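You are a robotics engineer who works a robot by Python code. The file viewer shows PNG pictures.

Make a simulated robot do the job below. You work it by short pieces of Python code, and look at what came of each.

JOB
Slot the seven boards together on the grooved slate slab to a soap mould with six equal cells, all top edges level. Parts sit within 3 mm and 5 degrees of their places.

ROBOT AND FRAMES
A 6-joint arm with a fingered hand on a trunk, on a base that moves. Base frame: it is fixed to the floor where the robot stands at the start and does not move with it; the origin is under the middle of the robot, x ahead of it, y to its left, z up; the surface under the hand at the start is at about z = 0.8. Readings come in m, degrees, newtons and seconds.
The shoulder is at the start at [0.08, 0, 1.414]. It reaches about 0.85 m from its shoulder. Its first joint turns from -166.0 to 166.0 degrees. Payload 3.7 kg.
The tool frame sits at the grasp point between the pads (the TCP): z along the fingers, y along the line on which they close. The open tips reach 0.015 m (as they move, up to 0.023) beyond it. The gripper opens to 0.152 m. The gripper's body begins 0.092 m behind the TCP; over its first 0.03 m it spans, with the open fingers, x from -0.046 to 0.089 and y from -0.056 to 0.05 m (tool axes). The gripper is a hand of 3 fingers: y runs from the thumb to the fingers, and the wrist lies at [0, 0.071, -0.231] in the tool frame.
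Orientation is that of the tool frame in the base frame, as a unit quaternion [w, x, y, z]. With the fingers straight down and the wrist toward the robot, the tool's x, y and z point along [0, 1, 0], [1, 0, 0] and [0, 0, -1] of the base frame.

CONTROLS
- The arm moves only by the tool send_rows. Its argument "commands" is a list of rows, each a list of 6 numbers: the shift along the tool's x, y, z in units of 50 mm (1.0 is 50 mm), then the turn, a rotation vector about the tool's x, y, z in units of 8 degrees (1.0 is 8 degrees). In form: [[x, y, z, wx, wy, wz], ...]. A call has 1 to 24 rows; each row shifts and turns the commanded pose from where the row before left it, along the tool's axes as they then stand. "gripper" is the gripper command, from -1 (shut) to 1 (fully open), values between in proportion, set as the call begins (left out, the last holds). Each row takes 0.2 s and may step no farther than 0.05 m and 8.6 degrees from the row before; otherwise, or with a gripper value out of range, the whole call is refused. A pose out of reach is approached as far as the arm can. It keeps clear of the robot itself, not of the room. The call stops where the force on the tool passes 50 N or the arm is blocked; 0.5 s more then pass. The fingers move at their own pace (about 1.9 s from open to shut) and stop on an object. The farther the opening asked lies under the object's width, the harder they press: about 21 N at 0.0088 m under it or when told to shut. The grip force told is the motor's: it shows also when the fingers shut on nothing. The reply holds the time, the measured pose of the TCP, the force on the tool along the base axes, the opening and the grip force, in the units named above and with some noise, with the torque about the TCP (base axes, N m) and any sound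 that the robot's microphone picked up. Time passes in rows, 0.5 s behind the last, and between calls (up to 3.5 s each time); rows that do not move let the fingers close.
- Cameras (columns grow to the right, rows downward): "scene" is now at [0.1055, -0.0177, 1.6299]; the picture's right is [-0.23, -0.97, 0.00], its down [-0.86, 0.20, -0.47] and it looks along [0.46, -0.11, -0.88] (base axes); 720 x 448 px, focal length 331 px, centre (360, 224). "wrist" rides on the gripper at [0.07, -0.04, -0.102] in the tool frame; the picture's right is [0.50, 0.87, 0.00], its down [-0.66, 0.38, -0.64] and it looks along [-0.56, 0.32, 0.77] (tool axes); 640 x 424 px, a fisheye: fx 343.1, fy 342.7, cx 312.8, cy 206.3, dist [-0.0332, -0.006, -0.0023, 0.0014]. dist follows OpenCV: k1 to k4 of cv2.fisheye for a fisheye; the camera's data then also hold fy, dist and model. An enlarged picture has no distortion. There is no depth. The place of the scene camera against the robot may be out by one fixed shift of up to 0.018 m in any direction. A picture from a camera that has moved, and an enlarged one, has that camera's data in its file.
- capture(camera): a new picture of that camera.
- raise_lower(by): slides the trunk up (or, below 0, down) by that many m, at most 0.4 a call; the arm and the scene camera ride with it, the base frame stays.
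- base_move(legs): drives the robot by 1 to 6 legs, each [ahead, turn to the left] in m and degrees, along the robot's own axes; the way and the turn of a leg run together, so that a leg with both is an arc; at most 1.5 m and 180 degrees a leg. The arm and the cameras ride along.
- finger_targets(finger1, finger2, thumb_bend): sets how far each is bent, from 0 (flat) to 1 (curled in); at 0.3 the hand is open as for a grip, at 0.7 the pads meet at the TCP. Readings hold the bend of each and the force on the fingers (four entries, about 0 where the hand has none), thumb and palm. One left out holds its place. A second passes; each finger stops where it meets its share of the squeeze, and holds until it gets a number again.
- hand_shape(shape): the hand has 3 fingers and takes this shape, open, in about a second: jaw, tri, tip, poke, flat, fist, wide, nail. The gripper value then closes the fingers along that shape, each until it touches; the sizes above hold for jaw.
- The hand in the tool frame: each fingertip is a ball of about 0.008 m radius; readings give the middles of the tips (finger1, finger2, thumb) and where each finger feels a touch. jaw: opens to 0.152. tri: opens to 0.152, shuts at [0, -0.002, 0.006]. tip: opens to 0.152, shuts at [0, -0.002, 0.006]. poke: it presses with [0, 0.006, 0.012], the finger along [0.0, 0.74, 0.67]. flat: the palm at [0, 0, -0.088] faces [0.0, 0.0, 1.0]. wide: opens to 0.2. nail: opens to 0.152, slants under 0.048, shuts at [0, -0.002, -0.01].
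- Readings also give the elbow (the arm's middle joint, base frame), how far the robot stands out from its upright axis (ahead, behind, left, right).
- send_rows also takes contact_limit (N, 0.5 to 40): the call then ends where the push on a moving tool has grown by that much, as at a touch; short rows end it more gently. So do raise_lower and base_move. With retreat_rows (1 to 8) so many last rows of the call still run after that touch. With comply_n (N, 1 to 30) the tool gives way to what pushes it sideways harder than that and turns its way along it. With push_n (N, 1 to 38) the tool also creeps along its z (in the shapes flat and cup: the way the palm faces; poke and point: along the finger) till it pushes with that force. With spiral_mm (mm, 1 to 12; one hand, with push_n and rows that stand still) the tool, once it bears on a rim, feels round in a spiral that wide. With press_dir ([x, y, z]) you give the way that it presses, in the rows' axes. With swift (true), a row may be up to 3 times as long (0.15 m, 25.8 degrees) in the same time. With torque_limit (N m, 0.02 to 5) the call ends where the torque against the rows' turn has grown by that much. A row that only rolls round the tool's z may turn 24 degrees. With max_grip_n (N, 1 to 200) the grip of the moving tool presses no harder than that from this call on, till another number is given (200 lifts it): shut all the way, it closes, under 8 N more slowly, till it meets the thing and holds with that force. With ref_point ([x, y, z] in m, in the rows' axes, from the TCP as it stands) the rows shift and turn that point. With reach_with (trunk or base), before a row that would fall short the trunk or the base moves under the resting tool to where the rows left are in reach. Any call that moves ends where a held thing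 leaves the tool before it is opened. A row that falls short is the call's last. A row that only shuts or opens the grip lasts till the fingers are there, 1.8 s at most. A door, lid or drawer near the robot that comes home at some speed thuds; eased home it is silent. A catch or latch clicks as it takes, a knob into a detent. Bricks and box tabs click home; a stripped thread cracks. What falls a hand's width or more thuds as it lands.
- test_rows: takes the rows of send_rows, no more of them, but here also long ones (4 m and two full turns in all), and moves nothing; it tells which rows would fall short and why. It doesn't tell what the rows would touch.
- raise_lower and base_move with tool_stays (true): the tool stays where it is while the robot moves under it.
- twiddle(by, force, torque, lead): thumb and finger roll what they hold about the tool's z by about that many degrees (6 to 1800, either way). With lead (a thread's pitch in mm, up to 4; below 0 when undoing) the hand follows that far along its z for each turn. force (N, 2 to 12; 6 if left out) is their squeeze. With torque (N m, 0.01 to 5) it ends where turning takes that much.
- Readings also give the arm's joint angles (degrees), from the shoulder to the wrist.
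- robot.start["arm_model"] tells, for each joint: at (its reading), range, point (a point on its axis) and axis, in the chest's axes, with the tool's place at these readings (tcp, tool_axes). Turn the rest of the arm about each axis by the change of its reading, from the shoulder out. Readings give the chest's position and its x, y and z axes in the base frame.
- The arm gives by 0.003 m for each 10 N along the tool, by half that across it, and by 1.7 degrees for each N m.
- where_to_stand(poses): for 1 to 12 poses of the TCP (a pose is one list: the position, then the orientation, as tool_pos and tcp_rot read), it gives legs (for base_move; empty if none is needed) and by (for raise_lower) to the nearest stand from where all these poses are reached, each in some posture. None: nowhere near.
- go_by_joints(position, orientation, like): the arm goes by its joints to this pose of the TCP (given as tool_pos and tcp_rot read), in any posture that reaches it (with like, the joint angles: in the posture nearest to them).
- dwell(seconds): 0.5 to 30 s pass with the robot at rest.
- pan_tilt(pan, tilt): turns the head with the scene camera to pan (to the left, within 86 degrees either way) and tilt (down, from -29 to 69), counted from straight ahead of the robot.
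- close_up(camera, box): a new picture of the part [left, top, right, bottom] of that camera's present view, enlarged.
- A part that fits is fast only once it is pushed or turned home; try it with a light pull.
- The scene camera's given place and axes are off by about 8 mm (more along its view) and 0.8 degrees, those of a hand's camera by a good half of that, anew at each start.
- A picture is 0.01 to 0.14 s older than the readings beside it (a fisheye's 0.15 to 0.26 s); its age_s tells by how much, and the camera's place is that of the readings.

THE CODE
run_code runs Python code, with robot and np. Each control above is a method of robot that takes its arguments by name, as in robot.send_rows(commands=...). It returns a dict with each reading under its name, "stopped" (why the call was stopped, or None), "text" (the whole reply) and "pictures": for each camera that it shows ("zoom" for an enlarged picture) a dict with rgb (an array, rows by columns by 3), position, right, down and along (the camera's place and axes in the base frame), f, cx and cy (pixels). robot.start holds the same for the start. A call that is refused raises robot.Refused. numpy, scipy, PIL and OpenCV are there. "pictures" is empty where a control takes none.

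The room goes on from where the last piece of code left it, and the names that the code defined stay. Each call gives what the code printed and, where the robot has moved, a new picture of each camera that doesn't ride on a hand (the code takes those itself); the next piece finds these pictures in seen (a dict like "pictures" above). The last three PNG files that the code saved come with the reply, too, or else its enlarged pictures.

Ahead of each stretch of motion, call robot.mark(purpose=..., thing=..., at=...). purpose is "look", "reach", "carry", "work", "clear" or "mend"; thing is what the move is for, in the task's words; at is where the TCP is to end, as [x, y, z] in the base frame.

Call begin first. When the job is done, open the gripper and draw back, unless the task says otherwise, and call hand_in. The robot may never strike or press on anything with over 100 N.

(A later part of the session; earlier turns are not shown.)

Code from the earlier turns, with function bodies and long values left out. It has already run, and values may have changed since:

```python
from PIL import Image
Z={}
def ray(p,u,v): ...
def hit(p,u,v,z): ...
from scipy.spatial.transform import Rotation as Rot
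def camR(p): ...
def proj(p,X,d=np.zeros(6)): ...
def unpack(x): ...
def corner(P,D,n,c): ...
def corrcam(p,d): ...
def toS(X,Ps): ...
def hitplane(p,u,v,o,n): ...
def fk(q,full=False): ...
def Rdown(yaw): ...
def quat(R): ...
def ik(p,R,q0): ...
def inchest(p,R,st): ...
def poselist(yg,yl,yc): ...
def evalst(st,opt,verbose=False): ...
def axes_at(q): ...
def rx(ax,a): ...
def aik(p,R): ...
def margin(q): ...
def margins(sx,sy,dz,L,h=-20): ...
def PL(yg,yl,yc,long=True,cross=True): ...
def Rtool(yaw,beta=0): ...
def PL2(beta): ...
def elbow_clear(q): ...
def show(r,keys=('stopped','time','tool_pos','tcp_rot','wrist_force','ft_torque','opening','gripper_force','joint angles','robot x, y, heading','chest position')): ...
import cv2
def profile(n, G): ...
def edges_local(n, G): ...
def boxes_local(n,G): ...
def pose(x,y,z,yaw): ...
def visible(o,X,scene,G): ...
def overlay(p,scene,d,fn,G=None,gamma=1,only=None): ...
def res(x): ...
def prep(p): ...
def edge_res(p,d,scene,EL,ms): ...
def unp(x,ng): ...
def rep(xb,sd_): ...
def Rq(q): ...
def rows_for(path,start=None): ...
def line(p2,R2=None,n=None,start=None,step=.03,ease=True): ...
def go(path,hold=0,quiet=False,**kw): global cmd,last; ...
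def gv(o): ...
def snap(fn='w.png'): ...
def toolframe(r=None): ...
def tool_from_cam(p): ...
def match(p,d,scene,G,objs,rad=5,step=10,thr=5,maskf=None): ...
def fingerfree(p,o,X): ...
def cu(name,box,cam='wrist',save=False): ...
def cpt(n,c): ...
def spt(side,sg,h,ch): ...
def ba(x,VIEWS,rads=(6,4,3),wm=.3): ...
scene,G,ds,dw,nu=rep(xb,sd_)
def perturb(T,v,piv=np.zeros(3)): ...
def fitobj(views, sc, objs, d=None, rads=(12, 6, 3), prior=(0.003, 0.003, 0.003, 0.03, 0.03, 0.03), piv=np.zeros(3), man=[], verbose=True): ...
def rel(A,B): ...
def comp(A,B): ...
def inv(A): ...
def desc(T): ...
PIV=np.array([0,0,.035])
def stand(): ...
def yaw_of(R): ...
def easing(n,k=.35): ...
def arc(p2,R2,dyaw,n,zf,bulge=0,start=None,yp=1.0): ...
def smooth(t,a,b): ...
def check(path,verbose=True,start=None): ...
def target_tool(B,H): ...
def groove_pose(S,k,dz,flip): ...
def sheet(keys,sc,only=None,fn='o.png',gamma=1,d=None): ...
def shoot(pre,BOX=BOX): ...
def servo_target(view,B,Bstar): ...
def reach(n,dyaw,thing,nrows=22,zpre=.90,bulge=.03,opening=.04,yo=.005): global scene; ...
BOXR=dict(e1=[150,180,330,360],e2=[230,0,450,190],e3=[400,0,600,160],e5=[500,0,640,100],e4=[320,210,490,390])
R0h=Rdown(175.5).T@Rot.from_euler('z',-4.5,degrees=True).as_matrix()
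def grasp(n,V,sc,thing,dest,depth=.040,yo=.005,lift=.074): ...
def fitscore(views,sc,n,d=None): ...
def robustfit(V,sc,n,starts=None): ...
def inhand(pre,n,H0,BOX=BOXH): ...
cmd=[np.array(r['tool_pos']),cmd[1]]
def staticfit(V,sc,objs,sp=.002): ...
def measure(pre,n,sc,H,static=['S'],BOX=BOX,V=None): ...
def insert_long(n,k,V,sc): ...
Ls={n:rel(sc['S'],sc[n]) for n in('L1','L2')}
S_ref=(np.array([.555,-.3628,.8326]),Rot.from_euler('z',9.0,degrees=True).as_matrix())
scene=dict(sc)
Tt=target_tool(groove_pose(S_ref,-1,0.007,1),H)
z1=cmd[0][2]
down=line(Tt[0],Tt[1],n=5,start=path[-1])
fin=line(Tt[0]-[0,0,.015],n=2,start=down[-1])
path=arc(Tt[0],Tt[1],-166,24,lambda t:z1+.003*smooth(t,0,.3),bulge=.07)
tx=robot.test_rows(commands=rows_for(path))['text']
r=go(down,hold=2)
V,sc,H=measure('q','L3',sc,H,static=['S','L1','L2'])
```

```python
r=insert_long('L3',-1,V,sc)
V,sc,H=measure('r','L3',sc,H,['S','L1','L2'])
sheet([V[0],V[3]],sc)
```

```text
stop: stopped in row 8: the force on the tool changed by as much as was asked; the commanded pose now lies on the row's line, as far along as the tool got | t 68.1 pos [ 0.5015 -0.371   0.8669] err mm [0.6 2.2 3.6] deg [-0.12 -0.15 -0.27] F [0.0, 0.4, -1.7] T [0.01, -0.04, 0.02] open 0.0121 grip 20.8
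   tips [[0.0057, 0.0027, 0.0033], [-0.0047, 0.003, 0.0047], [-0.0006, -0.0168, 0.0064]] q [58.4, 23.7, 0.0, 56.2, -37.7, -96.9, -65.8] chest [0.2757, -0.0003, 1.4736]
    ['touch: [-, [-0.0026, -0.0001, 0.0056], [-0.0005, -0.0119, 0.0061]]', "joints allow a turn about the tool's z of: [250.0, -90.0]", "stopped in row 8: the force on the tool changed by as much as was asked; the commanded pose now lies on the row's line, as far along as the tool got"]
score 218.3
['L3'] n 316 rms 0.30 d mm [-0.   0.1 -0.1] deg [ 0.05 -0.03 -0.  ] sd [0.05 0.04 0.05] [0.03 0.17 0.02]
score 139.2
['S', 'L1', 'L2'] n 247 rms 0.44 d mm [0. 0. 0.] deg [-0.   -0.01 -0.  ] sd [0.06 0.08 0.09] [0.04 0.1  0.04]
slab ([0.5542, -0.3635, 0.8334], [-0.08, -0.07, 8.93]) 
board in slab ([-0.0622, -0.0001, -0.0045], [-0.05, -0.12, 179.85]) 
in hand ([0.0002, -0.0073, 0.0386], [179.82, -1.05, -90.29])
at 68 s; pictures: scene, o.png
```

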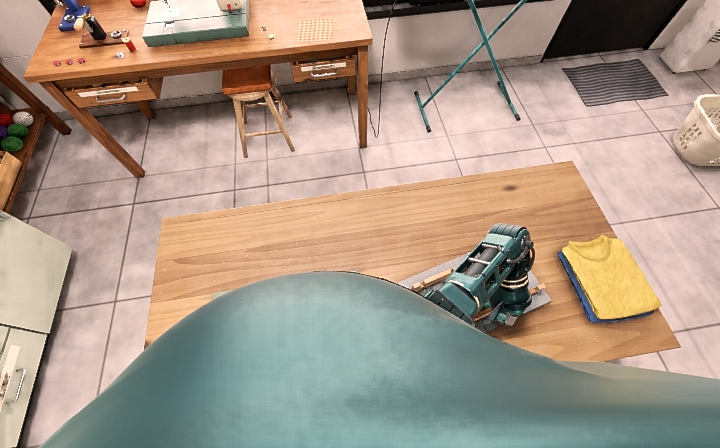

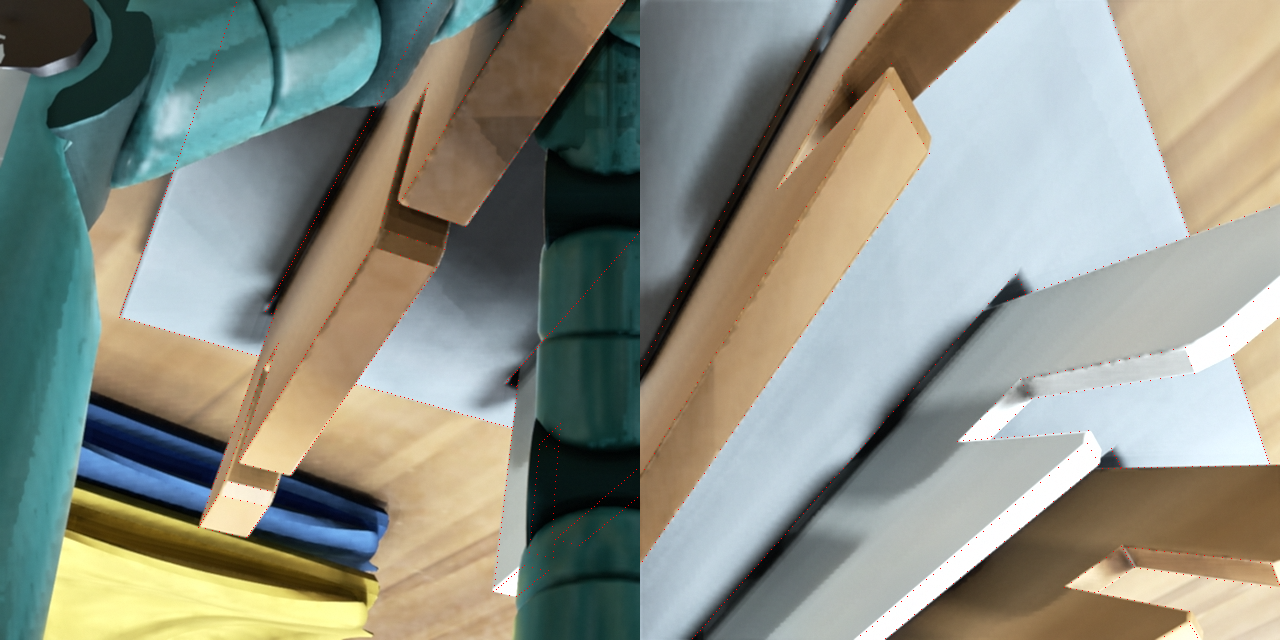

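```python
robot.mark(purpose='clear',thing='thick long board',at=[float(cmd[0][0]),float(cmd[0][1]),0.915])
p_=cmd[0]-[0,0,.0006]
r=go([(p_,cmd[1]),(p_,cmd[1]),(p_,cmd[1])]+line([p_[0],p_[1],.917],n=4,start=(p_,cmd[1])),hold=2,gripper=gv(.036))
V=shoot('t');snap()
sc=staticfit(V,sc,['S','L1','L2','L3'])
for n in('S','L1','L2','L3'): sc=fitobj(V,sc,[n],rads=(5,3),piv=PIV if n!='S' else np.zeros(3))
for n in('L1','L2','L3'): print(n,desc(rel(sc['S'],sc[n])))
exS,eyS=S_ref[1][:2,0],S_ref[1][:2,1]
LX=[(n,[*scene[n][0][:2],z],Rdown(175.5)) for n in('C1','C2','C3','C4') for z in(.864,.94)]+[('X',[*(S_ref[0][:2]+eyS*(u+.006)),z],Rdown(99)) for u in(-.128,.128) for z in(.88,.94)]
out=[]
for b in np.arange(.04,.2,.02):
    for h in range(-70,-10,5):
        for dz in(-.02,0,.02,.04,.058):
            st=(.2755-b,0,h,dz);qs=[aik(*inchest(p,R,st)) for n,p,R in LX]
            m=min(margin(q) for q in qs)
            if m>0: out.append((m,min(elbow_clear(q) for q in qs),max(abs(q[0]) for q in qs),b,h,dz))
out.sort(reverse=True);print(np.array(out[:25]))
```

```text
stop: None | t 71.0 pos [ 0.5002 -0.3712  0.9176] err mm [-1.3 -0.2  0.6] deg [ 0.16  0.01 -0.08] F [0.6, -0.2, 0.7] T [0.02, -0.01, 0.02] open 0.037 grip 0.1
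   tips [[0.0225, 0.0134, 0.006], [-0.0232, 0.0131, 0.0061], [-0.0005, -0.026, 0.0057]] q [58.4, 21.6, 0.0, 70.9, -39.4, -106.7, -73.8] chest [0.2757, -0.0002, 1.4737]
    ['mean force: [-0.3, 0.13, 0.35]', "joints allow a turn about the tool's z of: [20.0, -90.0]"]
score 403.0
['S', 'L1', 'L2', 'L3'] n 641 rms 0.39 d mm [ 0. -0.  0.] deg [-0.01 -0.01 -0.  ] sd [0.06 0.04 0.07] [0.04 0.06 0.02]
['S'] n 88 rms 0.37 d mm [-0.2  0.6  0.1] deg [-0.23 -0.02 -0.13] sd [0.13 0.37 0.22] [0.2  0.25 0.11]
['L1'] n 182 rms 0.34 d mm [-0.2 -0.  -0.1] deg [-0.17  0.3  -0.05] sd [0.15 0.08 0.4 ] [0.21 0.35 0.07]
['L2'] n 124 rms 0.29 d mm [-0.6 -0.1 -0.4] deg [-0.04 -0.15  0.19] sd [0.83 0.16 0.66] [0.3  0.64 0.35]
['L3'] n 263 rms 0.30 d mm [ 0.2 -0.  -0.1] deg [ 0.07 -0.52  0.08] sd [0.07 0.06 0.08] [0.06 0.23 0.03]
L1 ([0.0005, -0.0006, -0.0054], [-0.33, -0.12, -179.98])
L2 ([0.0626, -0.0007, -0.0056], [-0.16, -0.21, -179.9])
L3 ([-0.0625, -0.0008, -0.0047], [-0.21, -0.66, -179.93])
[[ 20.4392   0.0649 139.8916   0.04   -70.       0.058 ]
 [ 19.7861   0.0733 135.7482   0.04   -65.       0.058 ]
 [ 19.1362   0.0804 131.5577   0.04   -60.       0.058 ]
 [ 18.7862   0.1032 119.7317   0.06   -50.       0.058 ]
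 [ 18.564    0.095  124.1031   0.06   -55.       0.058 ]
 [ 18.4945   0.0876 127.3144   0.04   -55.       0.058 ]
 [ 18.4215   0.111  115.2914   0.06   -45.       0.058 ]
 [ 18.3227   0.0691 136.8674   0.06   -70.       0.04  ]
 [ 17.9549   0.0858 125.3974   0.08   -60.       0.04  ]
 [ 17.9219   0.0865 128.4121   0.06   -60.       0.058 ]
 [ 17.866    0.0957 123.0123   0.04   -50.       0.058 ]
 [ 17.7737   0.1113 110.7752   0.06   -40.       0.058 ]
 [ 17.6897   0.0946 121.0234   0.08   -55.       0.04  ]
 [ 17.5678   0.0783 132.6649   0.06   -65.       0.04  ]
 [ 17.2557   0.1043 118.6449   0.04   -45.       0.058 ]
 [ 16.937    0.1003 106.1757   0.06   -35.       0.058 ]
 [ 16.9003   0.1032 116.5841   0.08   -50.       0.04  ]
 [ 16.839    0.0779 132.6649   0.06   -65.       0.058 ]
 [ 16.8184   0.0865 128.4121   0.06   -60.       0.04  ]
 [ 16.7428   0.0649 139.8916   0.04   -70.       0.04  ]
 [ 16.708    0.0769 129.7121   0.08   -65.       0.04  ]
 [ 16.6683   0.1133 114.2053   0.04   -40.       0.058 ]
 [ 16.5895   0.0843 122.5211   0.1    -60.       0.02  ]
 [ 16.4808   0.0746 126.8963   0.1    -65.       0.02  ]
 [ 16.3045   0.0655 133.9736   0.08   -70.       0.02  ]]
at 71 s; pictures: scene, w.png
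```

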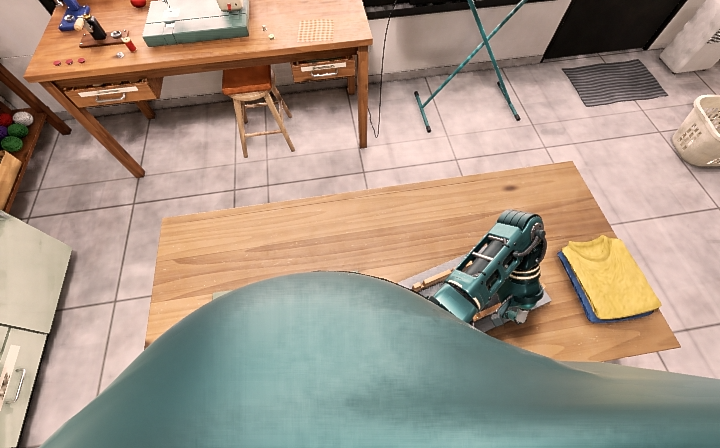

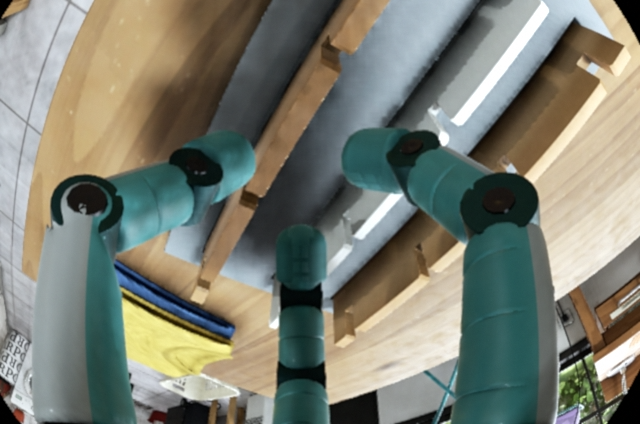

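```python
Ls={n:(np.array([k*.062,-.0004,-.0052]),Rot.from_euler('z',180,degrees=True).as_matrix()) for n,k in(('L1',0),('L2',1),('L3',-1))}
for n in Ls: scene[n]=comp(S_ref,Ls[n])
for st in[(.2755-b,0,0,.058) for b in(0,.03,.06)]+[(.2155,0,h,.058) for h in(-15,-30,-43)]:
    q=aik(*inchest(cmd[0],cmd[1],st));print(q.round(0),round(margin(q),1))
robot.mark(purpose='reach',thing='thick cross board',at=[float(scene['C1'][0][0]),float(scene['C1'][0][1]),0.865])
r=robot.base_move(legs=[[-0.06,0.0],[0.0,-43.0]],tool_stays=True);last=r;print(r['text'])
```

```text
[  58.   22.    0.   71.  -39. -107.  -74.] 8.3
[  55.   25.    0.   66.  -38. -107.  -70.] 7.8
[  52.   29.    0.   59.  -37. -107.  -65.] 8.1
[  35.   26.    0.   64.  -37. -110.  -65.] 5.1
[  18.   24.    0.   67.  -36. -112.  -64.] 2.7
[   2.   23.    0.   68.  -36. -114.  -62.] 0.9
time: 79.2
tool_pos: [0.5078, -0.3647, 0.9184]
tcp_rot: [-0.006, 0.645, 0.764, -0.01]
wrist_force: [0.3, -0.2, 0.1]
ft_torque: [-0.01, 0.01, -0.04]
opening: 0.037
gripper_force: 0.0
shape: jaw
bend: [0.61, 0.61, 0.6]
finger forces: [0.1, 0.0, 0.0, 0.0, 0.0, 0.1]
fingertips: [[0.0225, 0.0134, 0.006], [-0.0232, 0.0131, 0.0061], [-0.0005, -0.026, 0.0057]]
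joint angles: [2.3, 23.0, 0.0, 68.6, -35.9, -114.1, -62.3]
elbow: [0.3943, -0.167, 1.1756]
trunk travel left (down, up): [-0.835, 0.005]
robot x, y, heading: [0.2187, -0.0014, -41.7]
stands out: [0.557, 0.268, 0.304, 0.304]
chest position: [0.2153, 0.0005, 1.4733]
chest axes: [[0.7444, -0.6678, 0.0], [0.6678, 0.7444, 0.0], [0.0, 0.0, 1.0]]
head pan, tilt: [-13.3, 62.1]
at 79 s; pictures: scene
```

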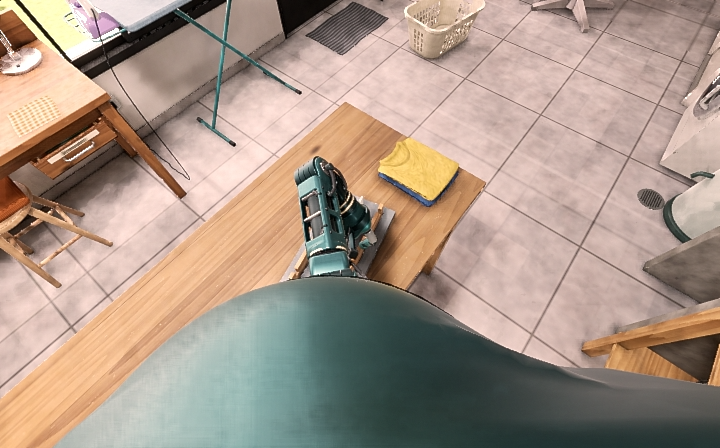

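```python
V=shoot('u')
sc=staticfit(V,{k:scene[k] for k in('S','L1','L2','L3')},['S','L1','L2','L3'],sp=.003);print(desc(sc['S']),desc(tool_from_cam(Z[V[0]])))
sheet([V[0],V[3]],sc)
cmd=[np.array(last['tool_pos']),Rq(last['tcp_rot'])]
c=scene['C1'][0];Rg=Rdown(175.5);pg=np.r_[c[:2],.897]+Rg[:,1]*.007;z1=cmd[0][2]
path=arc(pg,Rg,166,22,lambda t:z1+(.897-z1)*smooth(t,.7,1),bulge=.04);check(path)
print(robot.test_rows(commands=rows_for(path))['text'])
```

```text
score 391.9
['S', 'L1', 'L2', 'L3'] n 607 rms 0.39 d mm [ 0. -0.  0.] deg [-0. -0. -0.] sd [0.05 0.03 0.07] [0.03 0.06 0.02]
([0.5533, -0.3631, 0.8323], [-0.08, -0.16, 8.92]) ([0.5073, -0.3665, 0.918], [-178.69, 0.21, 99.79])
[ 0.509 -0.36   0.918] 12 [   1.   22.    0.   71.  -37. -114.  -65.] [1.05 0.3 ]
[ 0.511 -0.35   0.918] 18 [  -0.   20.    0.   74.  -38. -113.  -69.] [2.33 0.29]
[ 0.514 -0.334  0.918] 26 [  -3.   16.    0.   79.  -40. -110.  -75.] [4.55 0.27]
[ 0.517 -0.318  0.918] 35 [  -6.   13.    0.   84.  -41. -108.  -80.] [7.03 0.25]
[ 0.52  -0.302  0.918] 43 [  -9.   10.    0.   88.  -41. -105.  -85.] [9.68 0.23]
[ 0.524 -0.285  0.918] 51 [ -12.    7.    0.   92.  -42. -103.  -90.] [12.43  0.22]
[ 0.527 -0.266  0.918] 59 [ -15.    4.    0.   96.  -42. -100.  -94.] [15.22  0.2 ]
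[ 0.529 -0.247  0.918] 68 [-18.   2.   0.  99. -41. -97. -98.] [18.02  0.18]
[ 0.531 -0.227  0.918] 76 [ -21.   -1.    0.  102.  -41.  -94. -102.] [20.78  0.17]
[ 0.533 -0.206  0.918] 84 [ -25.   -4.    0.  105.  -40.  -92. -106.] [23.47  0.15]
[ 0.534 -0.184  0.918] 93 [ -29.   -6.    0.  108.  -39.  -89. -109.] [26.06  0.14]
[ 0.533 -0.161  0.918] 101 [ -33.   -9.    0.  110.  -38.  -86. -112.] [28.56  0.13]
[ 0.532 -0.138  0.918] 109 [ -38.  -11.    0.  112.  -37.  -84. -115.] [30.93  0.12]
[ 0.53  -0.115  0.918] 117 [ -43.  -13.    0.  114.  -36.  -82. -118.] [33.06  0.11]
[ 0.526 -0.091  0.918] 126 [ -47.  -15.    0.  116.  -35.  -80. -120.] [31.45  0.1 ]
[ 0.521 -0.068  0.917] 134 [ -52.  -17.    0.  117.  -34.  -77. -123.] [30.42  0.1 ]
[ 0.516 -0.046  0.913] 142 [ -57.  -18.    0.  117.  -32.  -74. -125.] [30.12  0.1 ]
[ 0.509 -0.025  0.908] 151 [ -62.  -19.    0.  117.  -31.  -71. -127.] [30.31  0.1 ]
[ 0.502 -0.004  0.903] 159 [ -67.  -20.    0.  116.  -30.  -68. -130.] [30.71  0.11]
[0.495 0.015 0.899] 167 [ -71.  -21.    0.  116.  -28.  -65. -133.] [31.05  0.11]
[0.491 0.027 0.897] 173 [ -73.  -22.    0.  116.  -27.  -64. -136.] [31.11  0.11]
[0.488 0.033 0.897] 176 [ -74.  -22.    0.  116.  -26.  -63. -138.] [31.05  0.12]
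min [1.0452 0.1005] max step 23.66236444374582 8.292511128204874
every row is in reach
fingertips at the last pose, as now bent (base frame): [[0.473, 0.01, 0.89], [0.477, 0.056, 0.89], [0.514, 0.03, 0.89]]
at 79 s; pictures: scene, o.png
```

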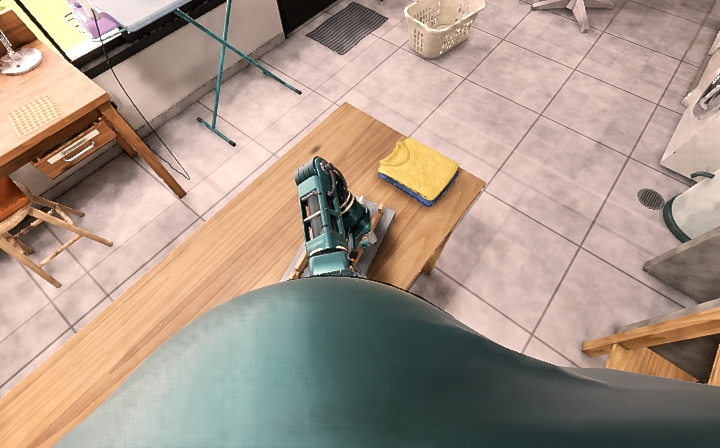

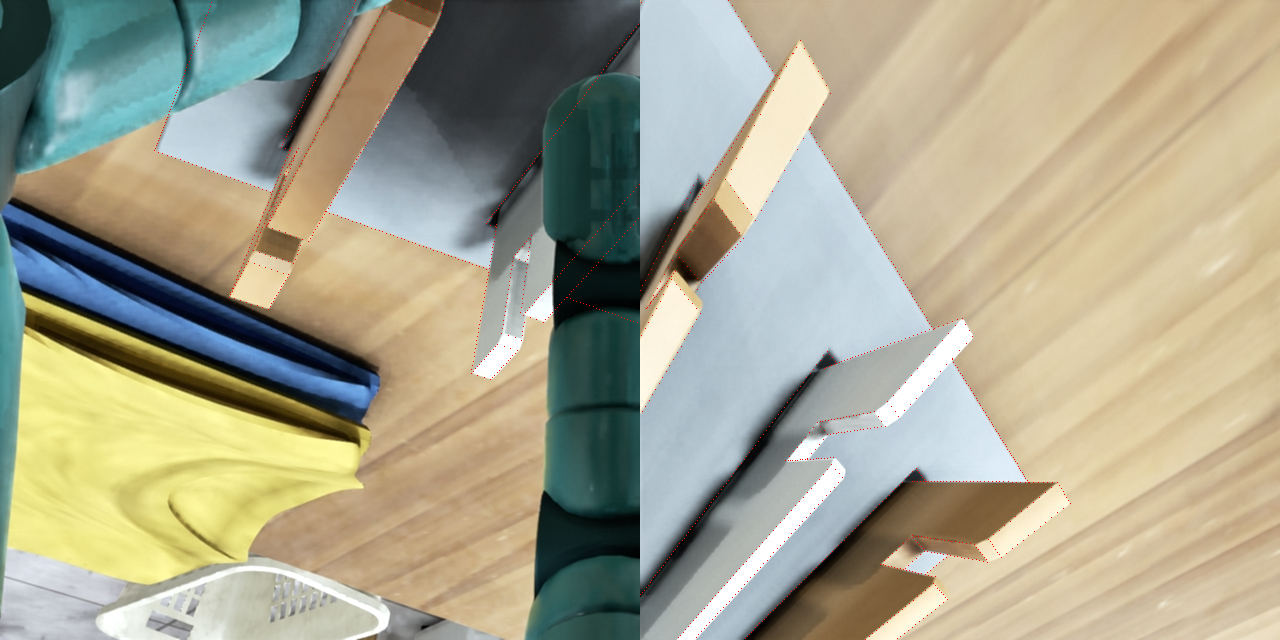

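```python
r=go(path,hold=2,gripper=gv(.036))
BOXC=dict(e1=[170,130,330,300],e2=[260,0,450,170],e3=[400,0,600,160],e4=[310,190,490,380])
V=shoot('v',BOXC);snap()
rack={k:scene[k] for k in('C1','C2','C3','C4')}
sc=staticfit(V,rack,['C1','C2','C3','C4'])
sc=fitobj(V,sc,['C1'],rads=(5,3),piv=PIV);print(desc(sc['C1']),desc(rel(tool_from_cam(Z[V[0]]),sc['C1'])))
sheet(V,sc)
```

```text
stop: None | t 84.1 pos [0.4869 0.0331 0.8987] err mm [-1.4  0.3  1.7] deg [ 0.08 -0.08  0.2 ] F [0.3, 0.0, -1.0] T [0.01, -0.02, 0.0] open 0.037 grip 0.0
   tips [[0.0225, 0.0134, 0.006], [-0.0232, 0.0131, 0.0061], [-0.0005, -0.026, 0.0057]] q [-74.7, -22.1, 0.0, 116.0, -25.9, -62.5, -137.4] chest [0.2152, 0.0006, 1.4733]
    ['mean force: [-0.51, 0.22, 0.25]', "joints allow a turn about the tool's z of: [80.0, -20.0]"]
score 260.8
['C1', 'C2', 'C3', 'C4'] n 361 rms 0.35 d mm [ 0. -0.  0.] deg [-0.03 -0.02  0.01] sd [0.06 0.05 0.13] [0.09 0.09 0.03]
['C1'] n 139 rms 0.35 d mm [-0.  -0.1 -0.2] deg [ 0.25 -0.05 -0.08] sd [0.08 0.12 0.38] [0.33 0.16 0.09]
([0.4951, 0.032, 0.8181], [0.01, -0.12, -4.48]) ([0.0005, -0.0075, 0.0785], [179.91, 0.03, -89.73])
at 84 s; pictures: scene, w.png, o.png
```

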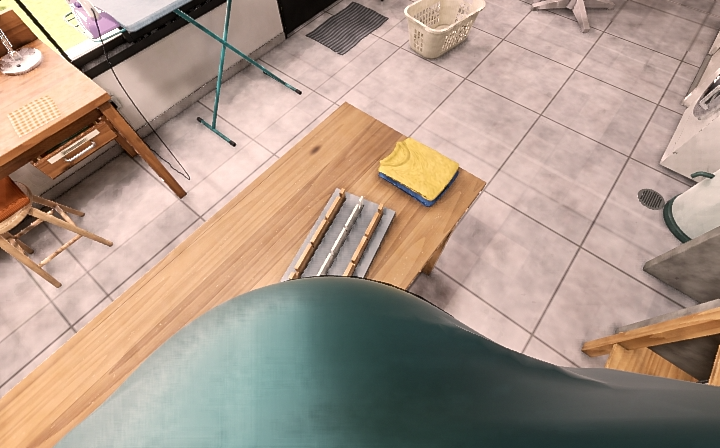

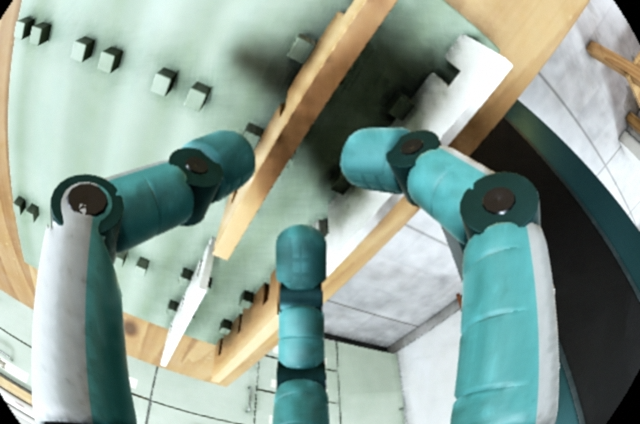

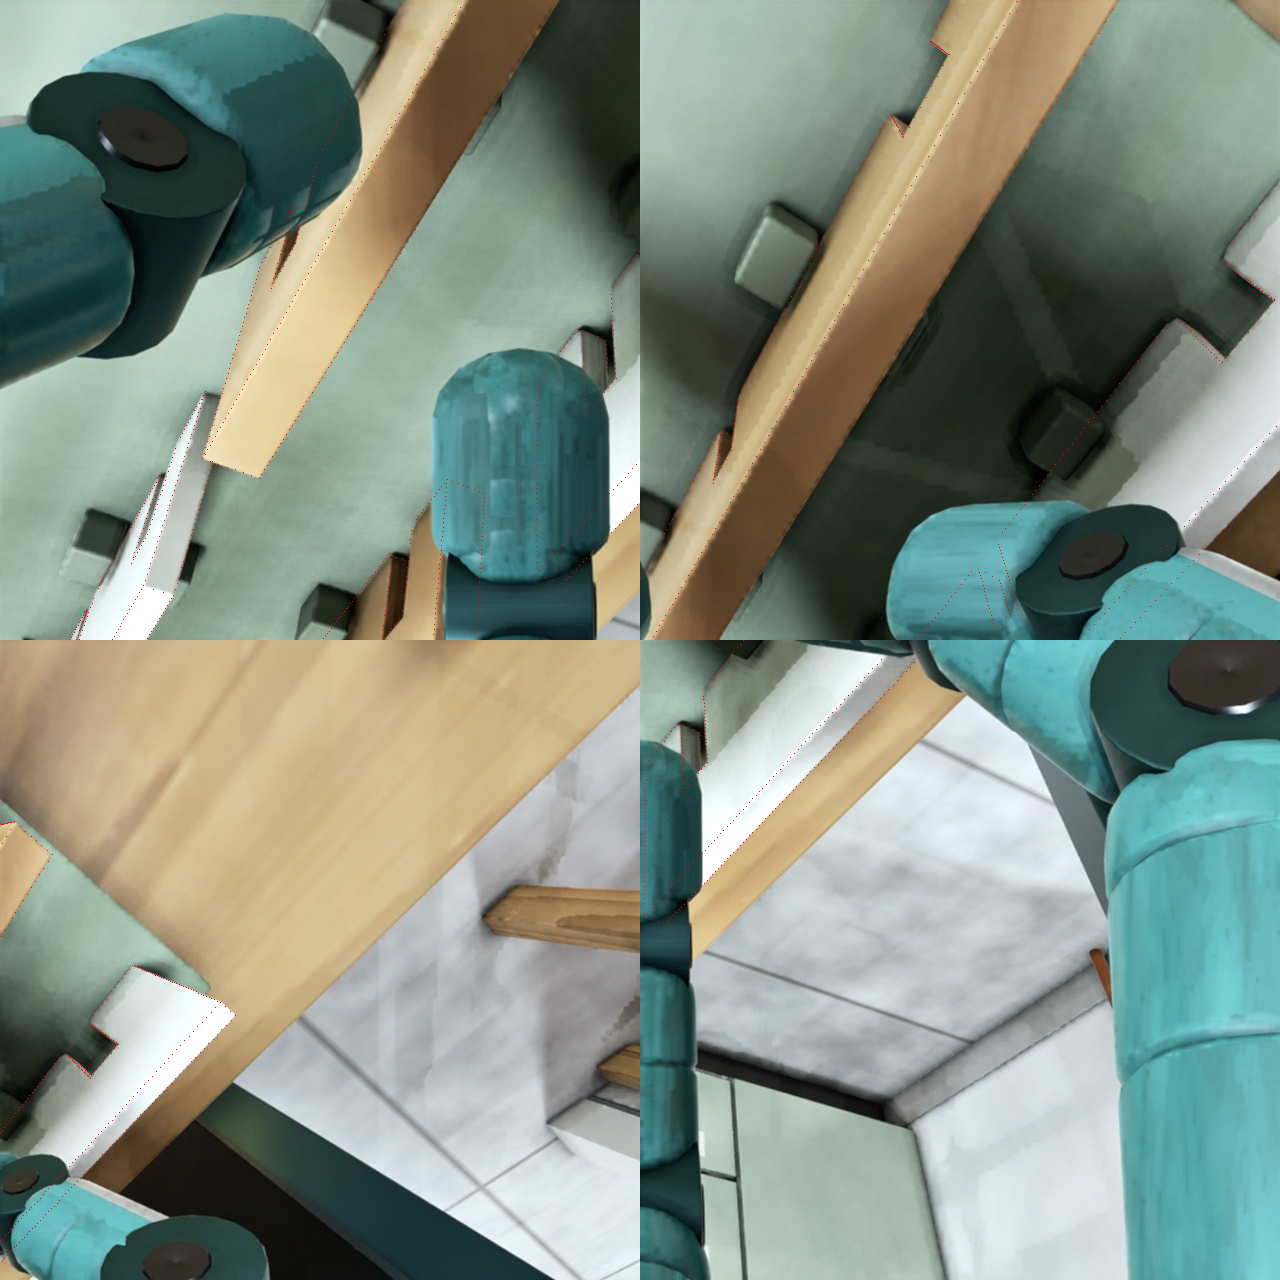

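```python
def tipoverlay(k):
    p=Z[k];im=np.ascontiguousarray(p['rgb'].copy());tp,tR=tool_from_cam(p);o=corrcam(p,dw)['position']
    for tip in p['tips']:
        c=tp+tR@np.array(tip);d=(c-o)/np.linalg.norm(c-o);e1=np.cross(d,[0,0,1]);e1/=np.linalg.norm(e1);e2=np.cross(d,e1)
        for rad,col in((.008,(255,0,0)),(.0105,(255,255,0))):
            X=c+rad*(np.cos(np.linspace(0,6.28,60))[:,None]*e1+np.sin(np.linspace(0,6.28,60))[:,None]*e2)
            for u,v in proj(p,X,dw): cv2.circle(im,(int(u),int(v)),1,col,-1)
    return im
Image.fromarray(np.hstack([tipoverlay('ve1'),tipoverlay('ve2')])).save('o.png')
```

```text
at 84 s; pictures: o.png
```

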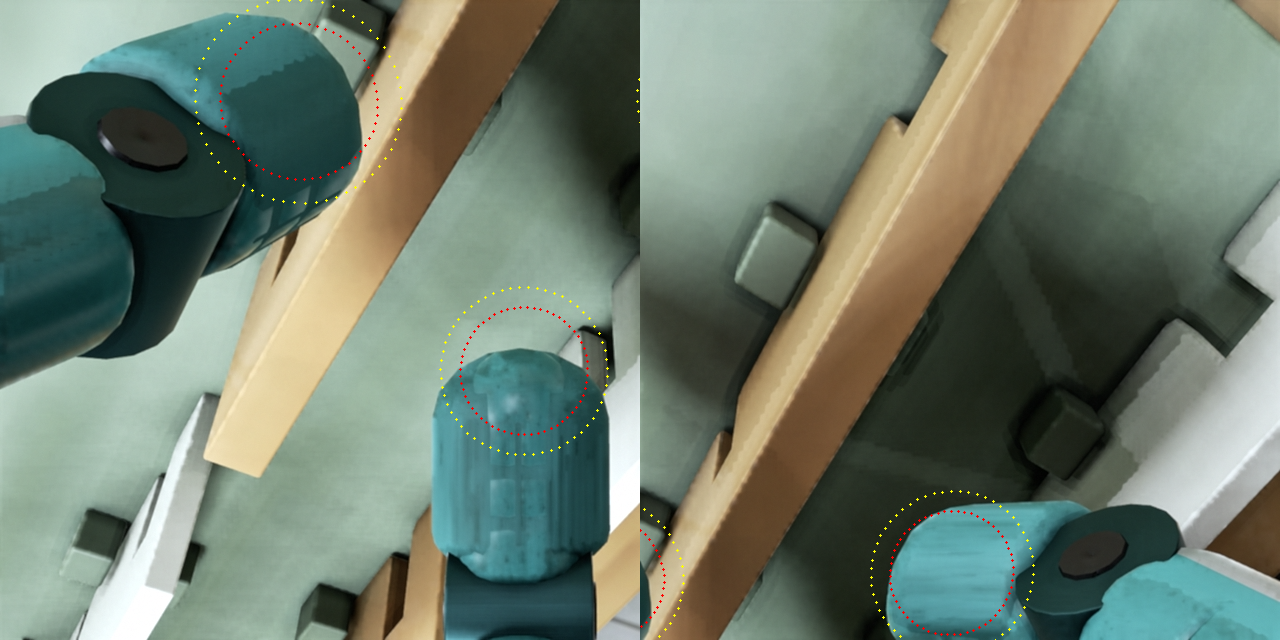

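```python
rack=dict(sc)
def slot_pose(S,u,dz): return comp(S,(np.array([0,u-.0004,dz]),Rot.from_euler('z',-90,degrees=True).as_matrix()))
r=grasp('C1',V,sc,'thick cross board',slot_pose(S_ref,-.128,.06)[0],depth=.045,yo=.0072,lift=.072)
BOXHC=dict(e1=[170,170,320,320],e2=[260,0,440,170],e3=[330,0,520,110])
H=inhand('x','C1',(np.array([0,-.007,.045]),R0h),BOXHC);sheet(['xe1','xe2','xe3'],{'C1':comp(tool_from_cam(Z['xe1']),H)})
Tt=target_tool(slot_pose(S_ref,-.128,.0505+.008),H);print(desc(Tt),yaw_of(Tt[1]))
z1=cmd[0][2]
path=arc(Tt[0],Tt[1],-76,20,lambda t:z1+.008*smooth(t,0,.3)+(Tt[0][2]-z1-.008)*smooth(t,.85,1),bulge=.02)
fin=line(Tt[0]-[0,0,.045],n=3,start=path[-1])
check(path+fin)
print(robot.test_rows(commands=rows_for(path+fin))['text'])
```

```text
stop: None | t 85.3 pos [0.4882 0.0323 0.862 ] err mm [-0.4  0.  -1.5] deg [ 0.    0.   -0.01] F [-0.2, -1.0, -0.1] T [-0.04, 0.03, 0.01] open 0.037 grip 0.1
    ["joints allow a turn about the tool's z of: [90.0, -20.0]"]
stop: None | t 87.2 pos [0.4883 0.0323 0.8621] err mm [-0.3  0.  -1.4] deg [0.   0.   0.15] F [-0.1, 0.5, 0.2] T [0.0, -0.04, 0.04] open 0.0114 grip 20.8
   tips [[0.007, 0.0043, 0.0029], [-0.0062, 0.0022, 0.0047], [-0.0002, -0.0185, 0.0073]] q [-74.6, -21.2, 0.0, 107.8, -28.0, -56.2, -133.2] chest [0.2153, 0.0006, 1.4733]
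    ['mean force: [0.19, 0.11, 0.07]', 'touch: [-, [-0.0038, -0.0012, 0.0052], [-0.0008, -0.0119, 0.006]]', "joints allow a turn about the tool's z of: [90.0, -20.0]"]
[0.1, 14.9, 0.0, 0.0, 15.1, 0.0]
stop: None | t 88.9 pos [0.4892 0.0323 0.9347] err mm [ 0.6  0.  -0.8] deg [ 0.08 -0.08  0.15] F [0.3, -0.2, -0.2] T [-0.03, 0.02, -0.01] open 0.0112 grip 20.9
   tips [[0.0058, 0.0028, 0.002], [-0.0055, 0.0026, 0.0052], [0.0002, -0.0169, 0.0056]] q [-74.2, -21.8, 0.0, 124.0, -24.3, -70.1, -141.2] chest [0.2154, 0.0007, 1.4733]
    ['touch: [-, [-0.0028, -0.0002, 0.0063], [0.0001, -0.0119, 0.0064]]', "joints allow a turn about the tool's z of: [60.0, -20.0]"]
score 137.6
['C1'] n 189 rms 0.33 d mm [-0. -0. -0.] deg [ 0.01 -0.05 -0.01] sd [0.05 0.09 0.23] [0.2  0.1  0.04]
in hand ([0.0005, -0.0066, 0.0435], [-179.75, -1.89, -89.4])
([0.5745, -0.4816, 0.9344], [-178.11, -0.27, -170.4]) 99.61126684136852
[0.491 0.023 0.936] 174 [ -72.  -22.    0.  124.  -24.  -70. -142.] [22.56  0.11]
[0.497 0.005 0.936] 171 [ -66.  -22.    0.  125.  -22.  -69. -145.] [22.24  0.1 ]
[ 0.505 -0.024  0.938] 167 [ -58.  -22.    0.  125.  -20.  -68. -149.] [21.93  0.09]
[ 0.513 -0.053  0.94 ] 163 [ -49.  -21.    0.  125.  -17.  -67. -154.] [17.9   0.08]
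[ 0.52  -0.084  0.942] 158 [ -41.  -20.    0.  125.  -14.  -67. -159.] [13.46  0.08]
[ 0.527 -0.114  0.943] 154 [ -33.  -18.    0.  123.  -12.  -67. -162.] [9.71 0.08]
[ 0.534 -0.145  0.944] 150 [ -26.  -16.    0.  122.  -10.  -67. -165.] [6.89 0.09]
[ 0.539 -0.175  0.944] 146 [ -20.  -13.    0.  119.   -9.  -67. -167.] [5.01 0.1 ]
[ 0.544 -0.206  0.944] 142 [ -15.  -10.    0.  117.   -8.  -67. -168.] [4.03 0.12]
[ 0.548 -0.236  0.944] 137 [ -11.   -7.    0.  114.   -8.  -67. -168.] [3.87 0.14]
[ 0.552 -0.265  0.944] 133 [  -7.   -3.    0.  110.   -9.  -67. -168.] [4.42 0.15]
[ 0.555 -0.294  0.944] 129 [  -4.    0.    0.  106.   -9.  -66. -166.] [5.58 0.18]
[ 0.558 -0.322  0.944] 125 [  -1.    4.    0.  102.  -11.  -66. -165.] [7.28 0.2 ]
[ 0.561 -0.35   0.944] 121 [   1.    7.    0.   98.  -12.  -65. -163.] [9.47 0.22]
[ 0.564 -0.377  0.944] 116 [   3.   11.    0.   93.  -14.  -64. -160.] [12.11  0.24]
[ 0.567 -0.404  0.944] 112 [   5.   15.    0.   87.  -16.  -63. -157.] [15.19  0.26]
[ 0.569 -0.43   0.942] 108 [   6.   19.    0.   81.  -18.  -62. -153.] [18.84  0.28]
[ 0.572 -0.456  0.937] 104 [   8.   23.    0.   73.  -21.  -59. -149.] [23.33  0.3 ]
[ 0.574 -0.473  0.935] 101 [   8.   26.    0.   67.  -23.  -57. -145.] [26.68  0.32]
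[ 0.574 -0.482  0.934] 100 [   9.   28.    0.   64.  -24.  -56. -144.] [28.43  0.33]
[ 0.574 -0.482  0.921] 100 [   9.   28.    0.   60.  -25.  -54. -142.] [29.99  0.33]
[ 0.574 -0.482  0.902] 100 [   9.   29.    0.   55.  -26.  -49. -139.] [29.7   0.34]
[ 0.574 -0.482  0.889] 100 [   9.   30.    0.   50.  -28.  -46. -137.] [25.08  0.34]
min [3.8692 0.0764] max step 31.362489534793276 4.202752911941604
every row is in reach
fingertips at the last pose, as now bent (base frame): [[0.569, -0.481, 0.886], [0.579, -0.479, 0.883], [0.578, -0.499, 0.883]]
at 89 s; pictures: scene, o.png
```

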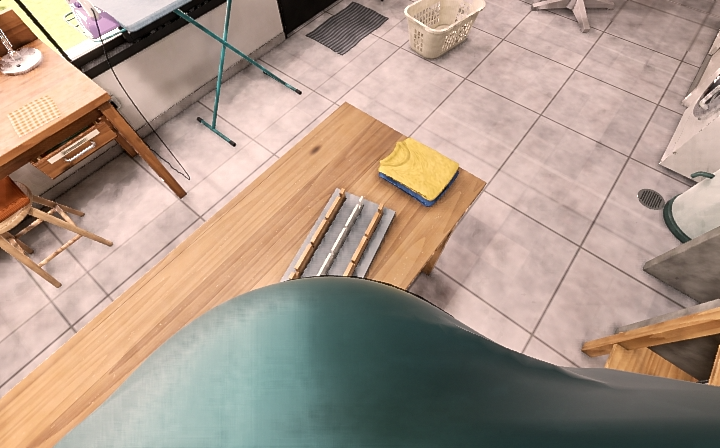

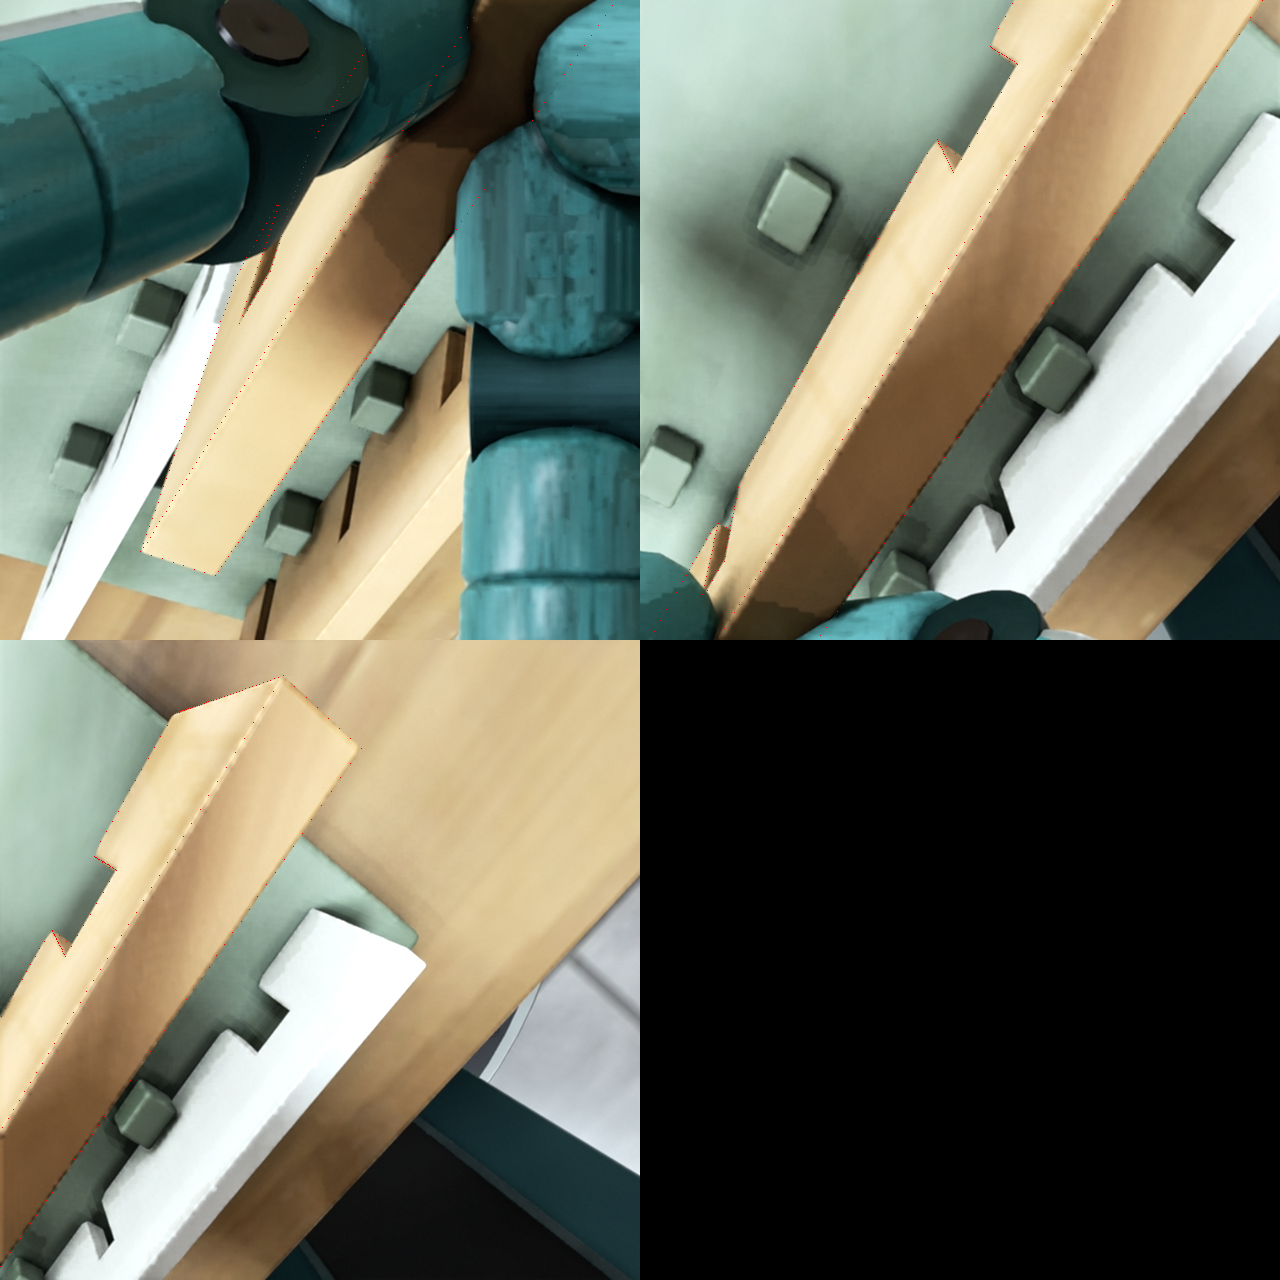

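```python
def arc(p2,R2,dyaw,n,zf,bulge=0,start=None,lead=0.):
    p1,R1=start or cmd;st=stand();S0=np.array([st[0]+.08*np.cos(np.radians(st[2])),st[1]+.08*np.sin(np.radians(st[2]))])
    y1=yaw_of(R1);y2=y1+dyaw+((yaw_of(R2)-y1-dyaw+180)%360-180)
    t1=Rot.from_matrix(Rdown(y1).T@R1).as_rotvec();t2=Rot.from_matrix(Rdown(y2).T@R2).as_rotvec();path=[]
    for t in easing(n):
        R=Rdown(y1+(y2-y1)*(t+lead*t*(1-t)))@Rot.from_rotvec(t1+(t2-t1)*t).as_matrix()
        xy=p1[:2]+(np.array(p2[:2])-p1[:2])*t;u=xy-S0;xy=xy+u/np.linalg.norm(u)*bulge*np.sin(np.pi*t)
        path.append((np.r_[xy,zf(t)],R))
    return path
def safe(path):
    check(path,False);tx=robot.test_rows(commands=rows_for(path))['text'];assert tx.startswith('every row'),tx
path=arc(Tt[0],Tt[1],-76,19,lambda t:z1+.008*smooth(t,0,.3)+(Tt[0][2]-z1-.008)*smooth(t,.85,1),bulge=.02,lead=.6)
safe(path);r=go(path,hold=2)
BOXX=dict(e1=[150,160,320,330],e2=[240,0,440,170],e3=[330,0,520,110],e6=[90,0,270,160],e4=[320,200,480,380],e7=[420,20,620,190])
sc={k:scene[k] for k in('S','L1','L2','L3')}
V,sc,H=measure('y','C1',sc,H,static=['S','L1','L2','L3'],BOX=BOXX);snap()
sheet([V[0],V[1],V[2],V[3]],sc)
```

```text
min [18.3879  0.0826] max step 33.22749080949363 6.647480818852313
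stop: None | t 93.6 pos [ 0.5745 -0.4826  0.9331] err mm [ 0.  -1.  -1.3] deg [-0.14 -0.12  0.38] F [0.5, -0.6, -0.4] T [0.0, 0.01, 0.01] open 0.0119 grip 21.5
   tips [[0.0058, 0.0028, 0.002], [-0.0055, 0.0026, 0.0052], [0.0002, -0.0169, 0.0056]] q [8.9, 27.9, 0.0, 63.7, -23.6, -55.9, -143.7] chest [0.2154, 0.0004, 1.4733]
    ['mean force: [0.0, -0.15, -0.58]', 'touch: [-, [-0.0031, -0.0005, 0.0056], [0.0002, -0.0122, 0.0053]]', "joints allow a turn about the tool's z of: [60.0, -20.0]"]
score 155.5
['C1'] n 201 rms 0.27 d mm [0. 0. 0.] deg [-0.01  0.    0.  ] sd [0.06 0.07 0.22] [0.18 0.11 0.05]
score 279.8
['S', 'L1', 'L2', 'L3'] n 435 rms 0.41 d mm [ 0. -0.  0.] deg [ 0.01 -0.02  0.  ] sd [0.06 0.07 0.13] [0.08 0.07 0.03]
slab ([0.5561, -0.3619, 0.8323], [-0.18, -0.34, 8.93]) 
board in slab ([0.0007, -0.1308, 0.0576], [-0.17, -0.51, -89.4]) 
in hand ([0.0002, -0.0071, 0.0433], [-179.72, -1.28, -89.61])
at 94 s; pictures: scene, w.png, o.png
```

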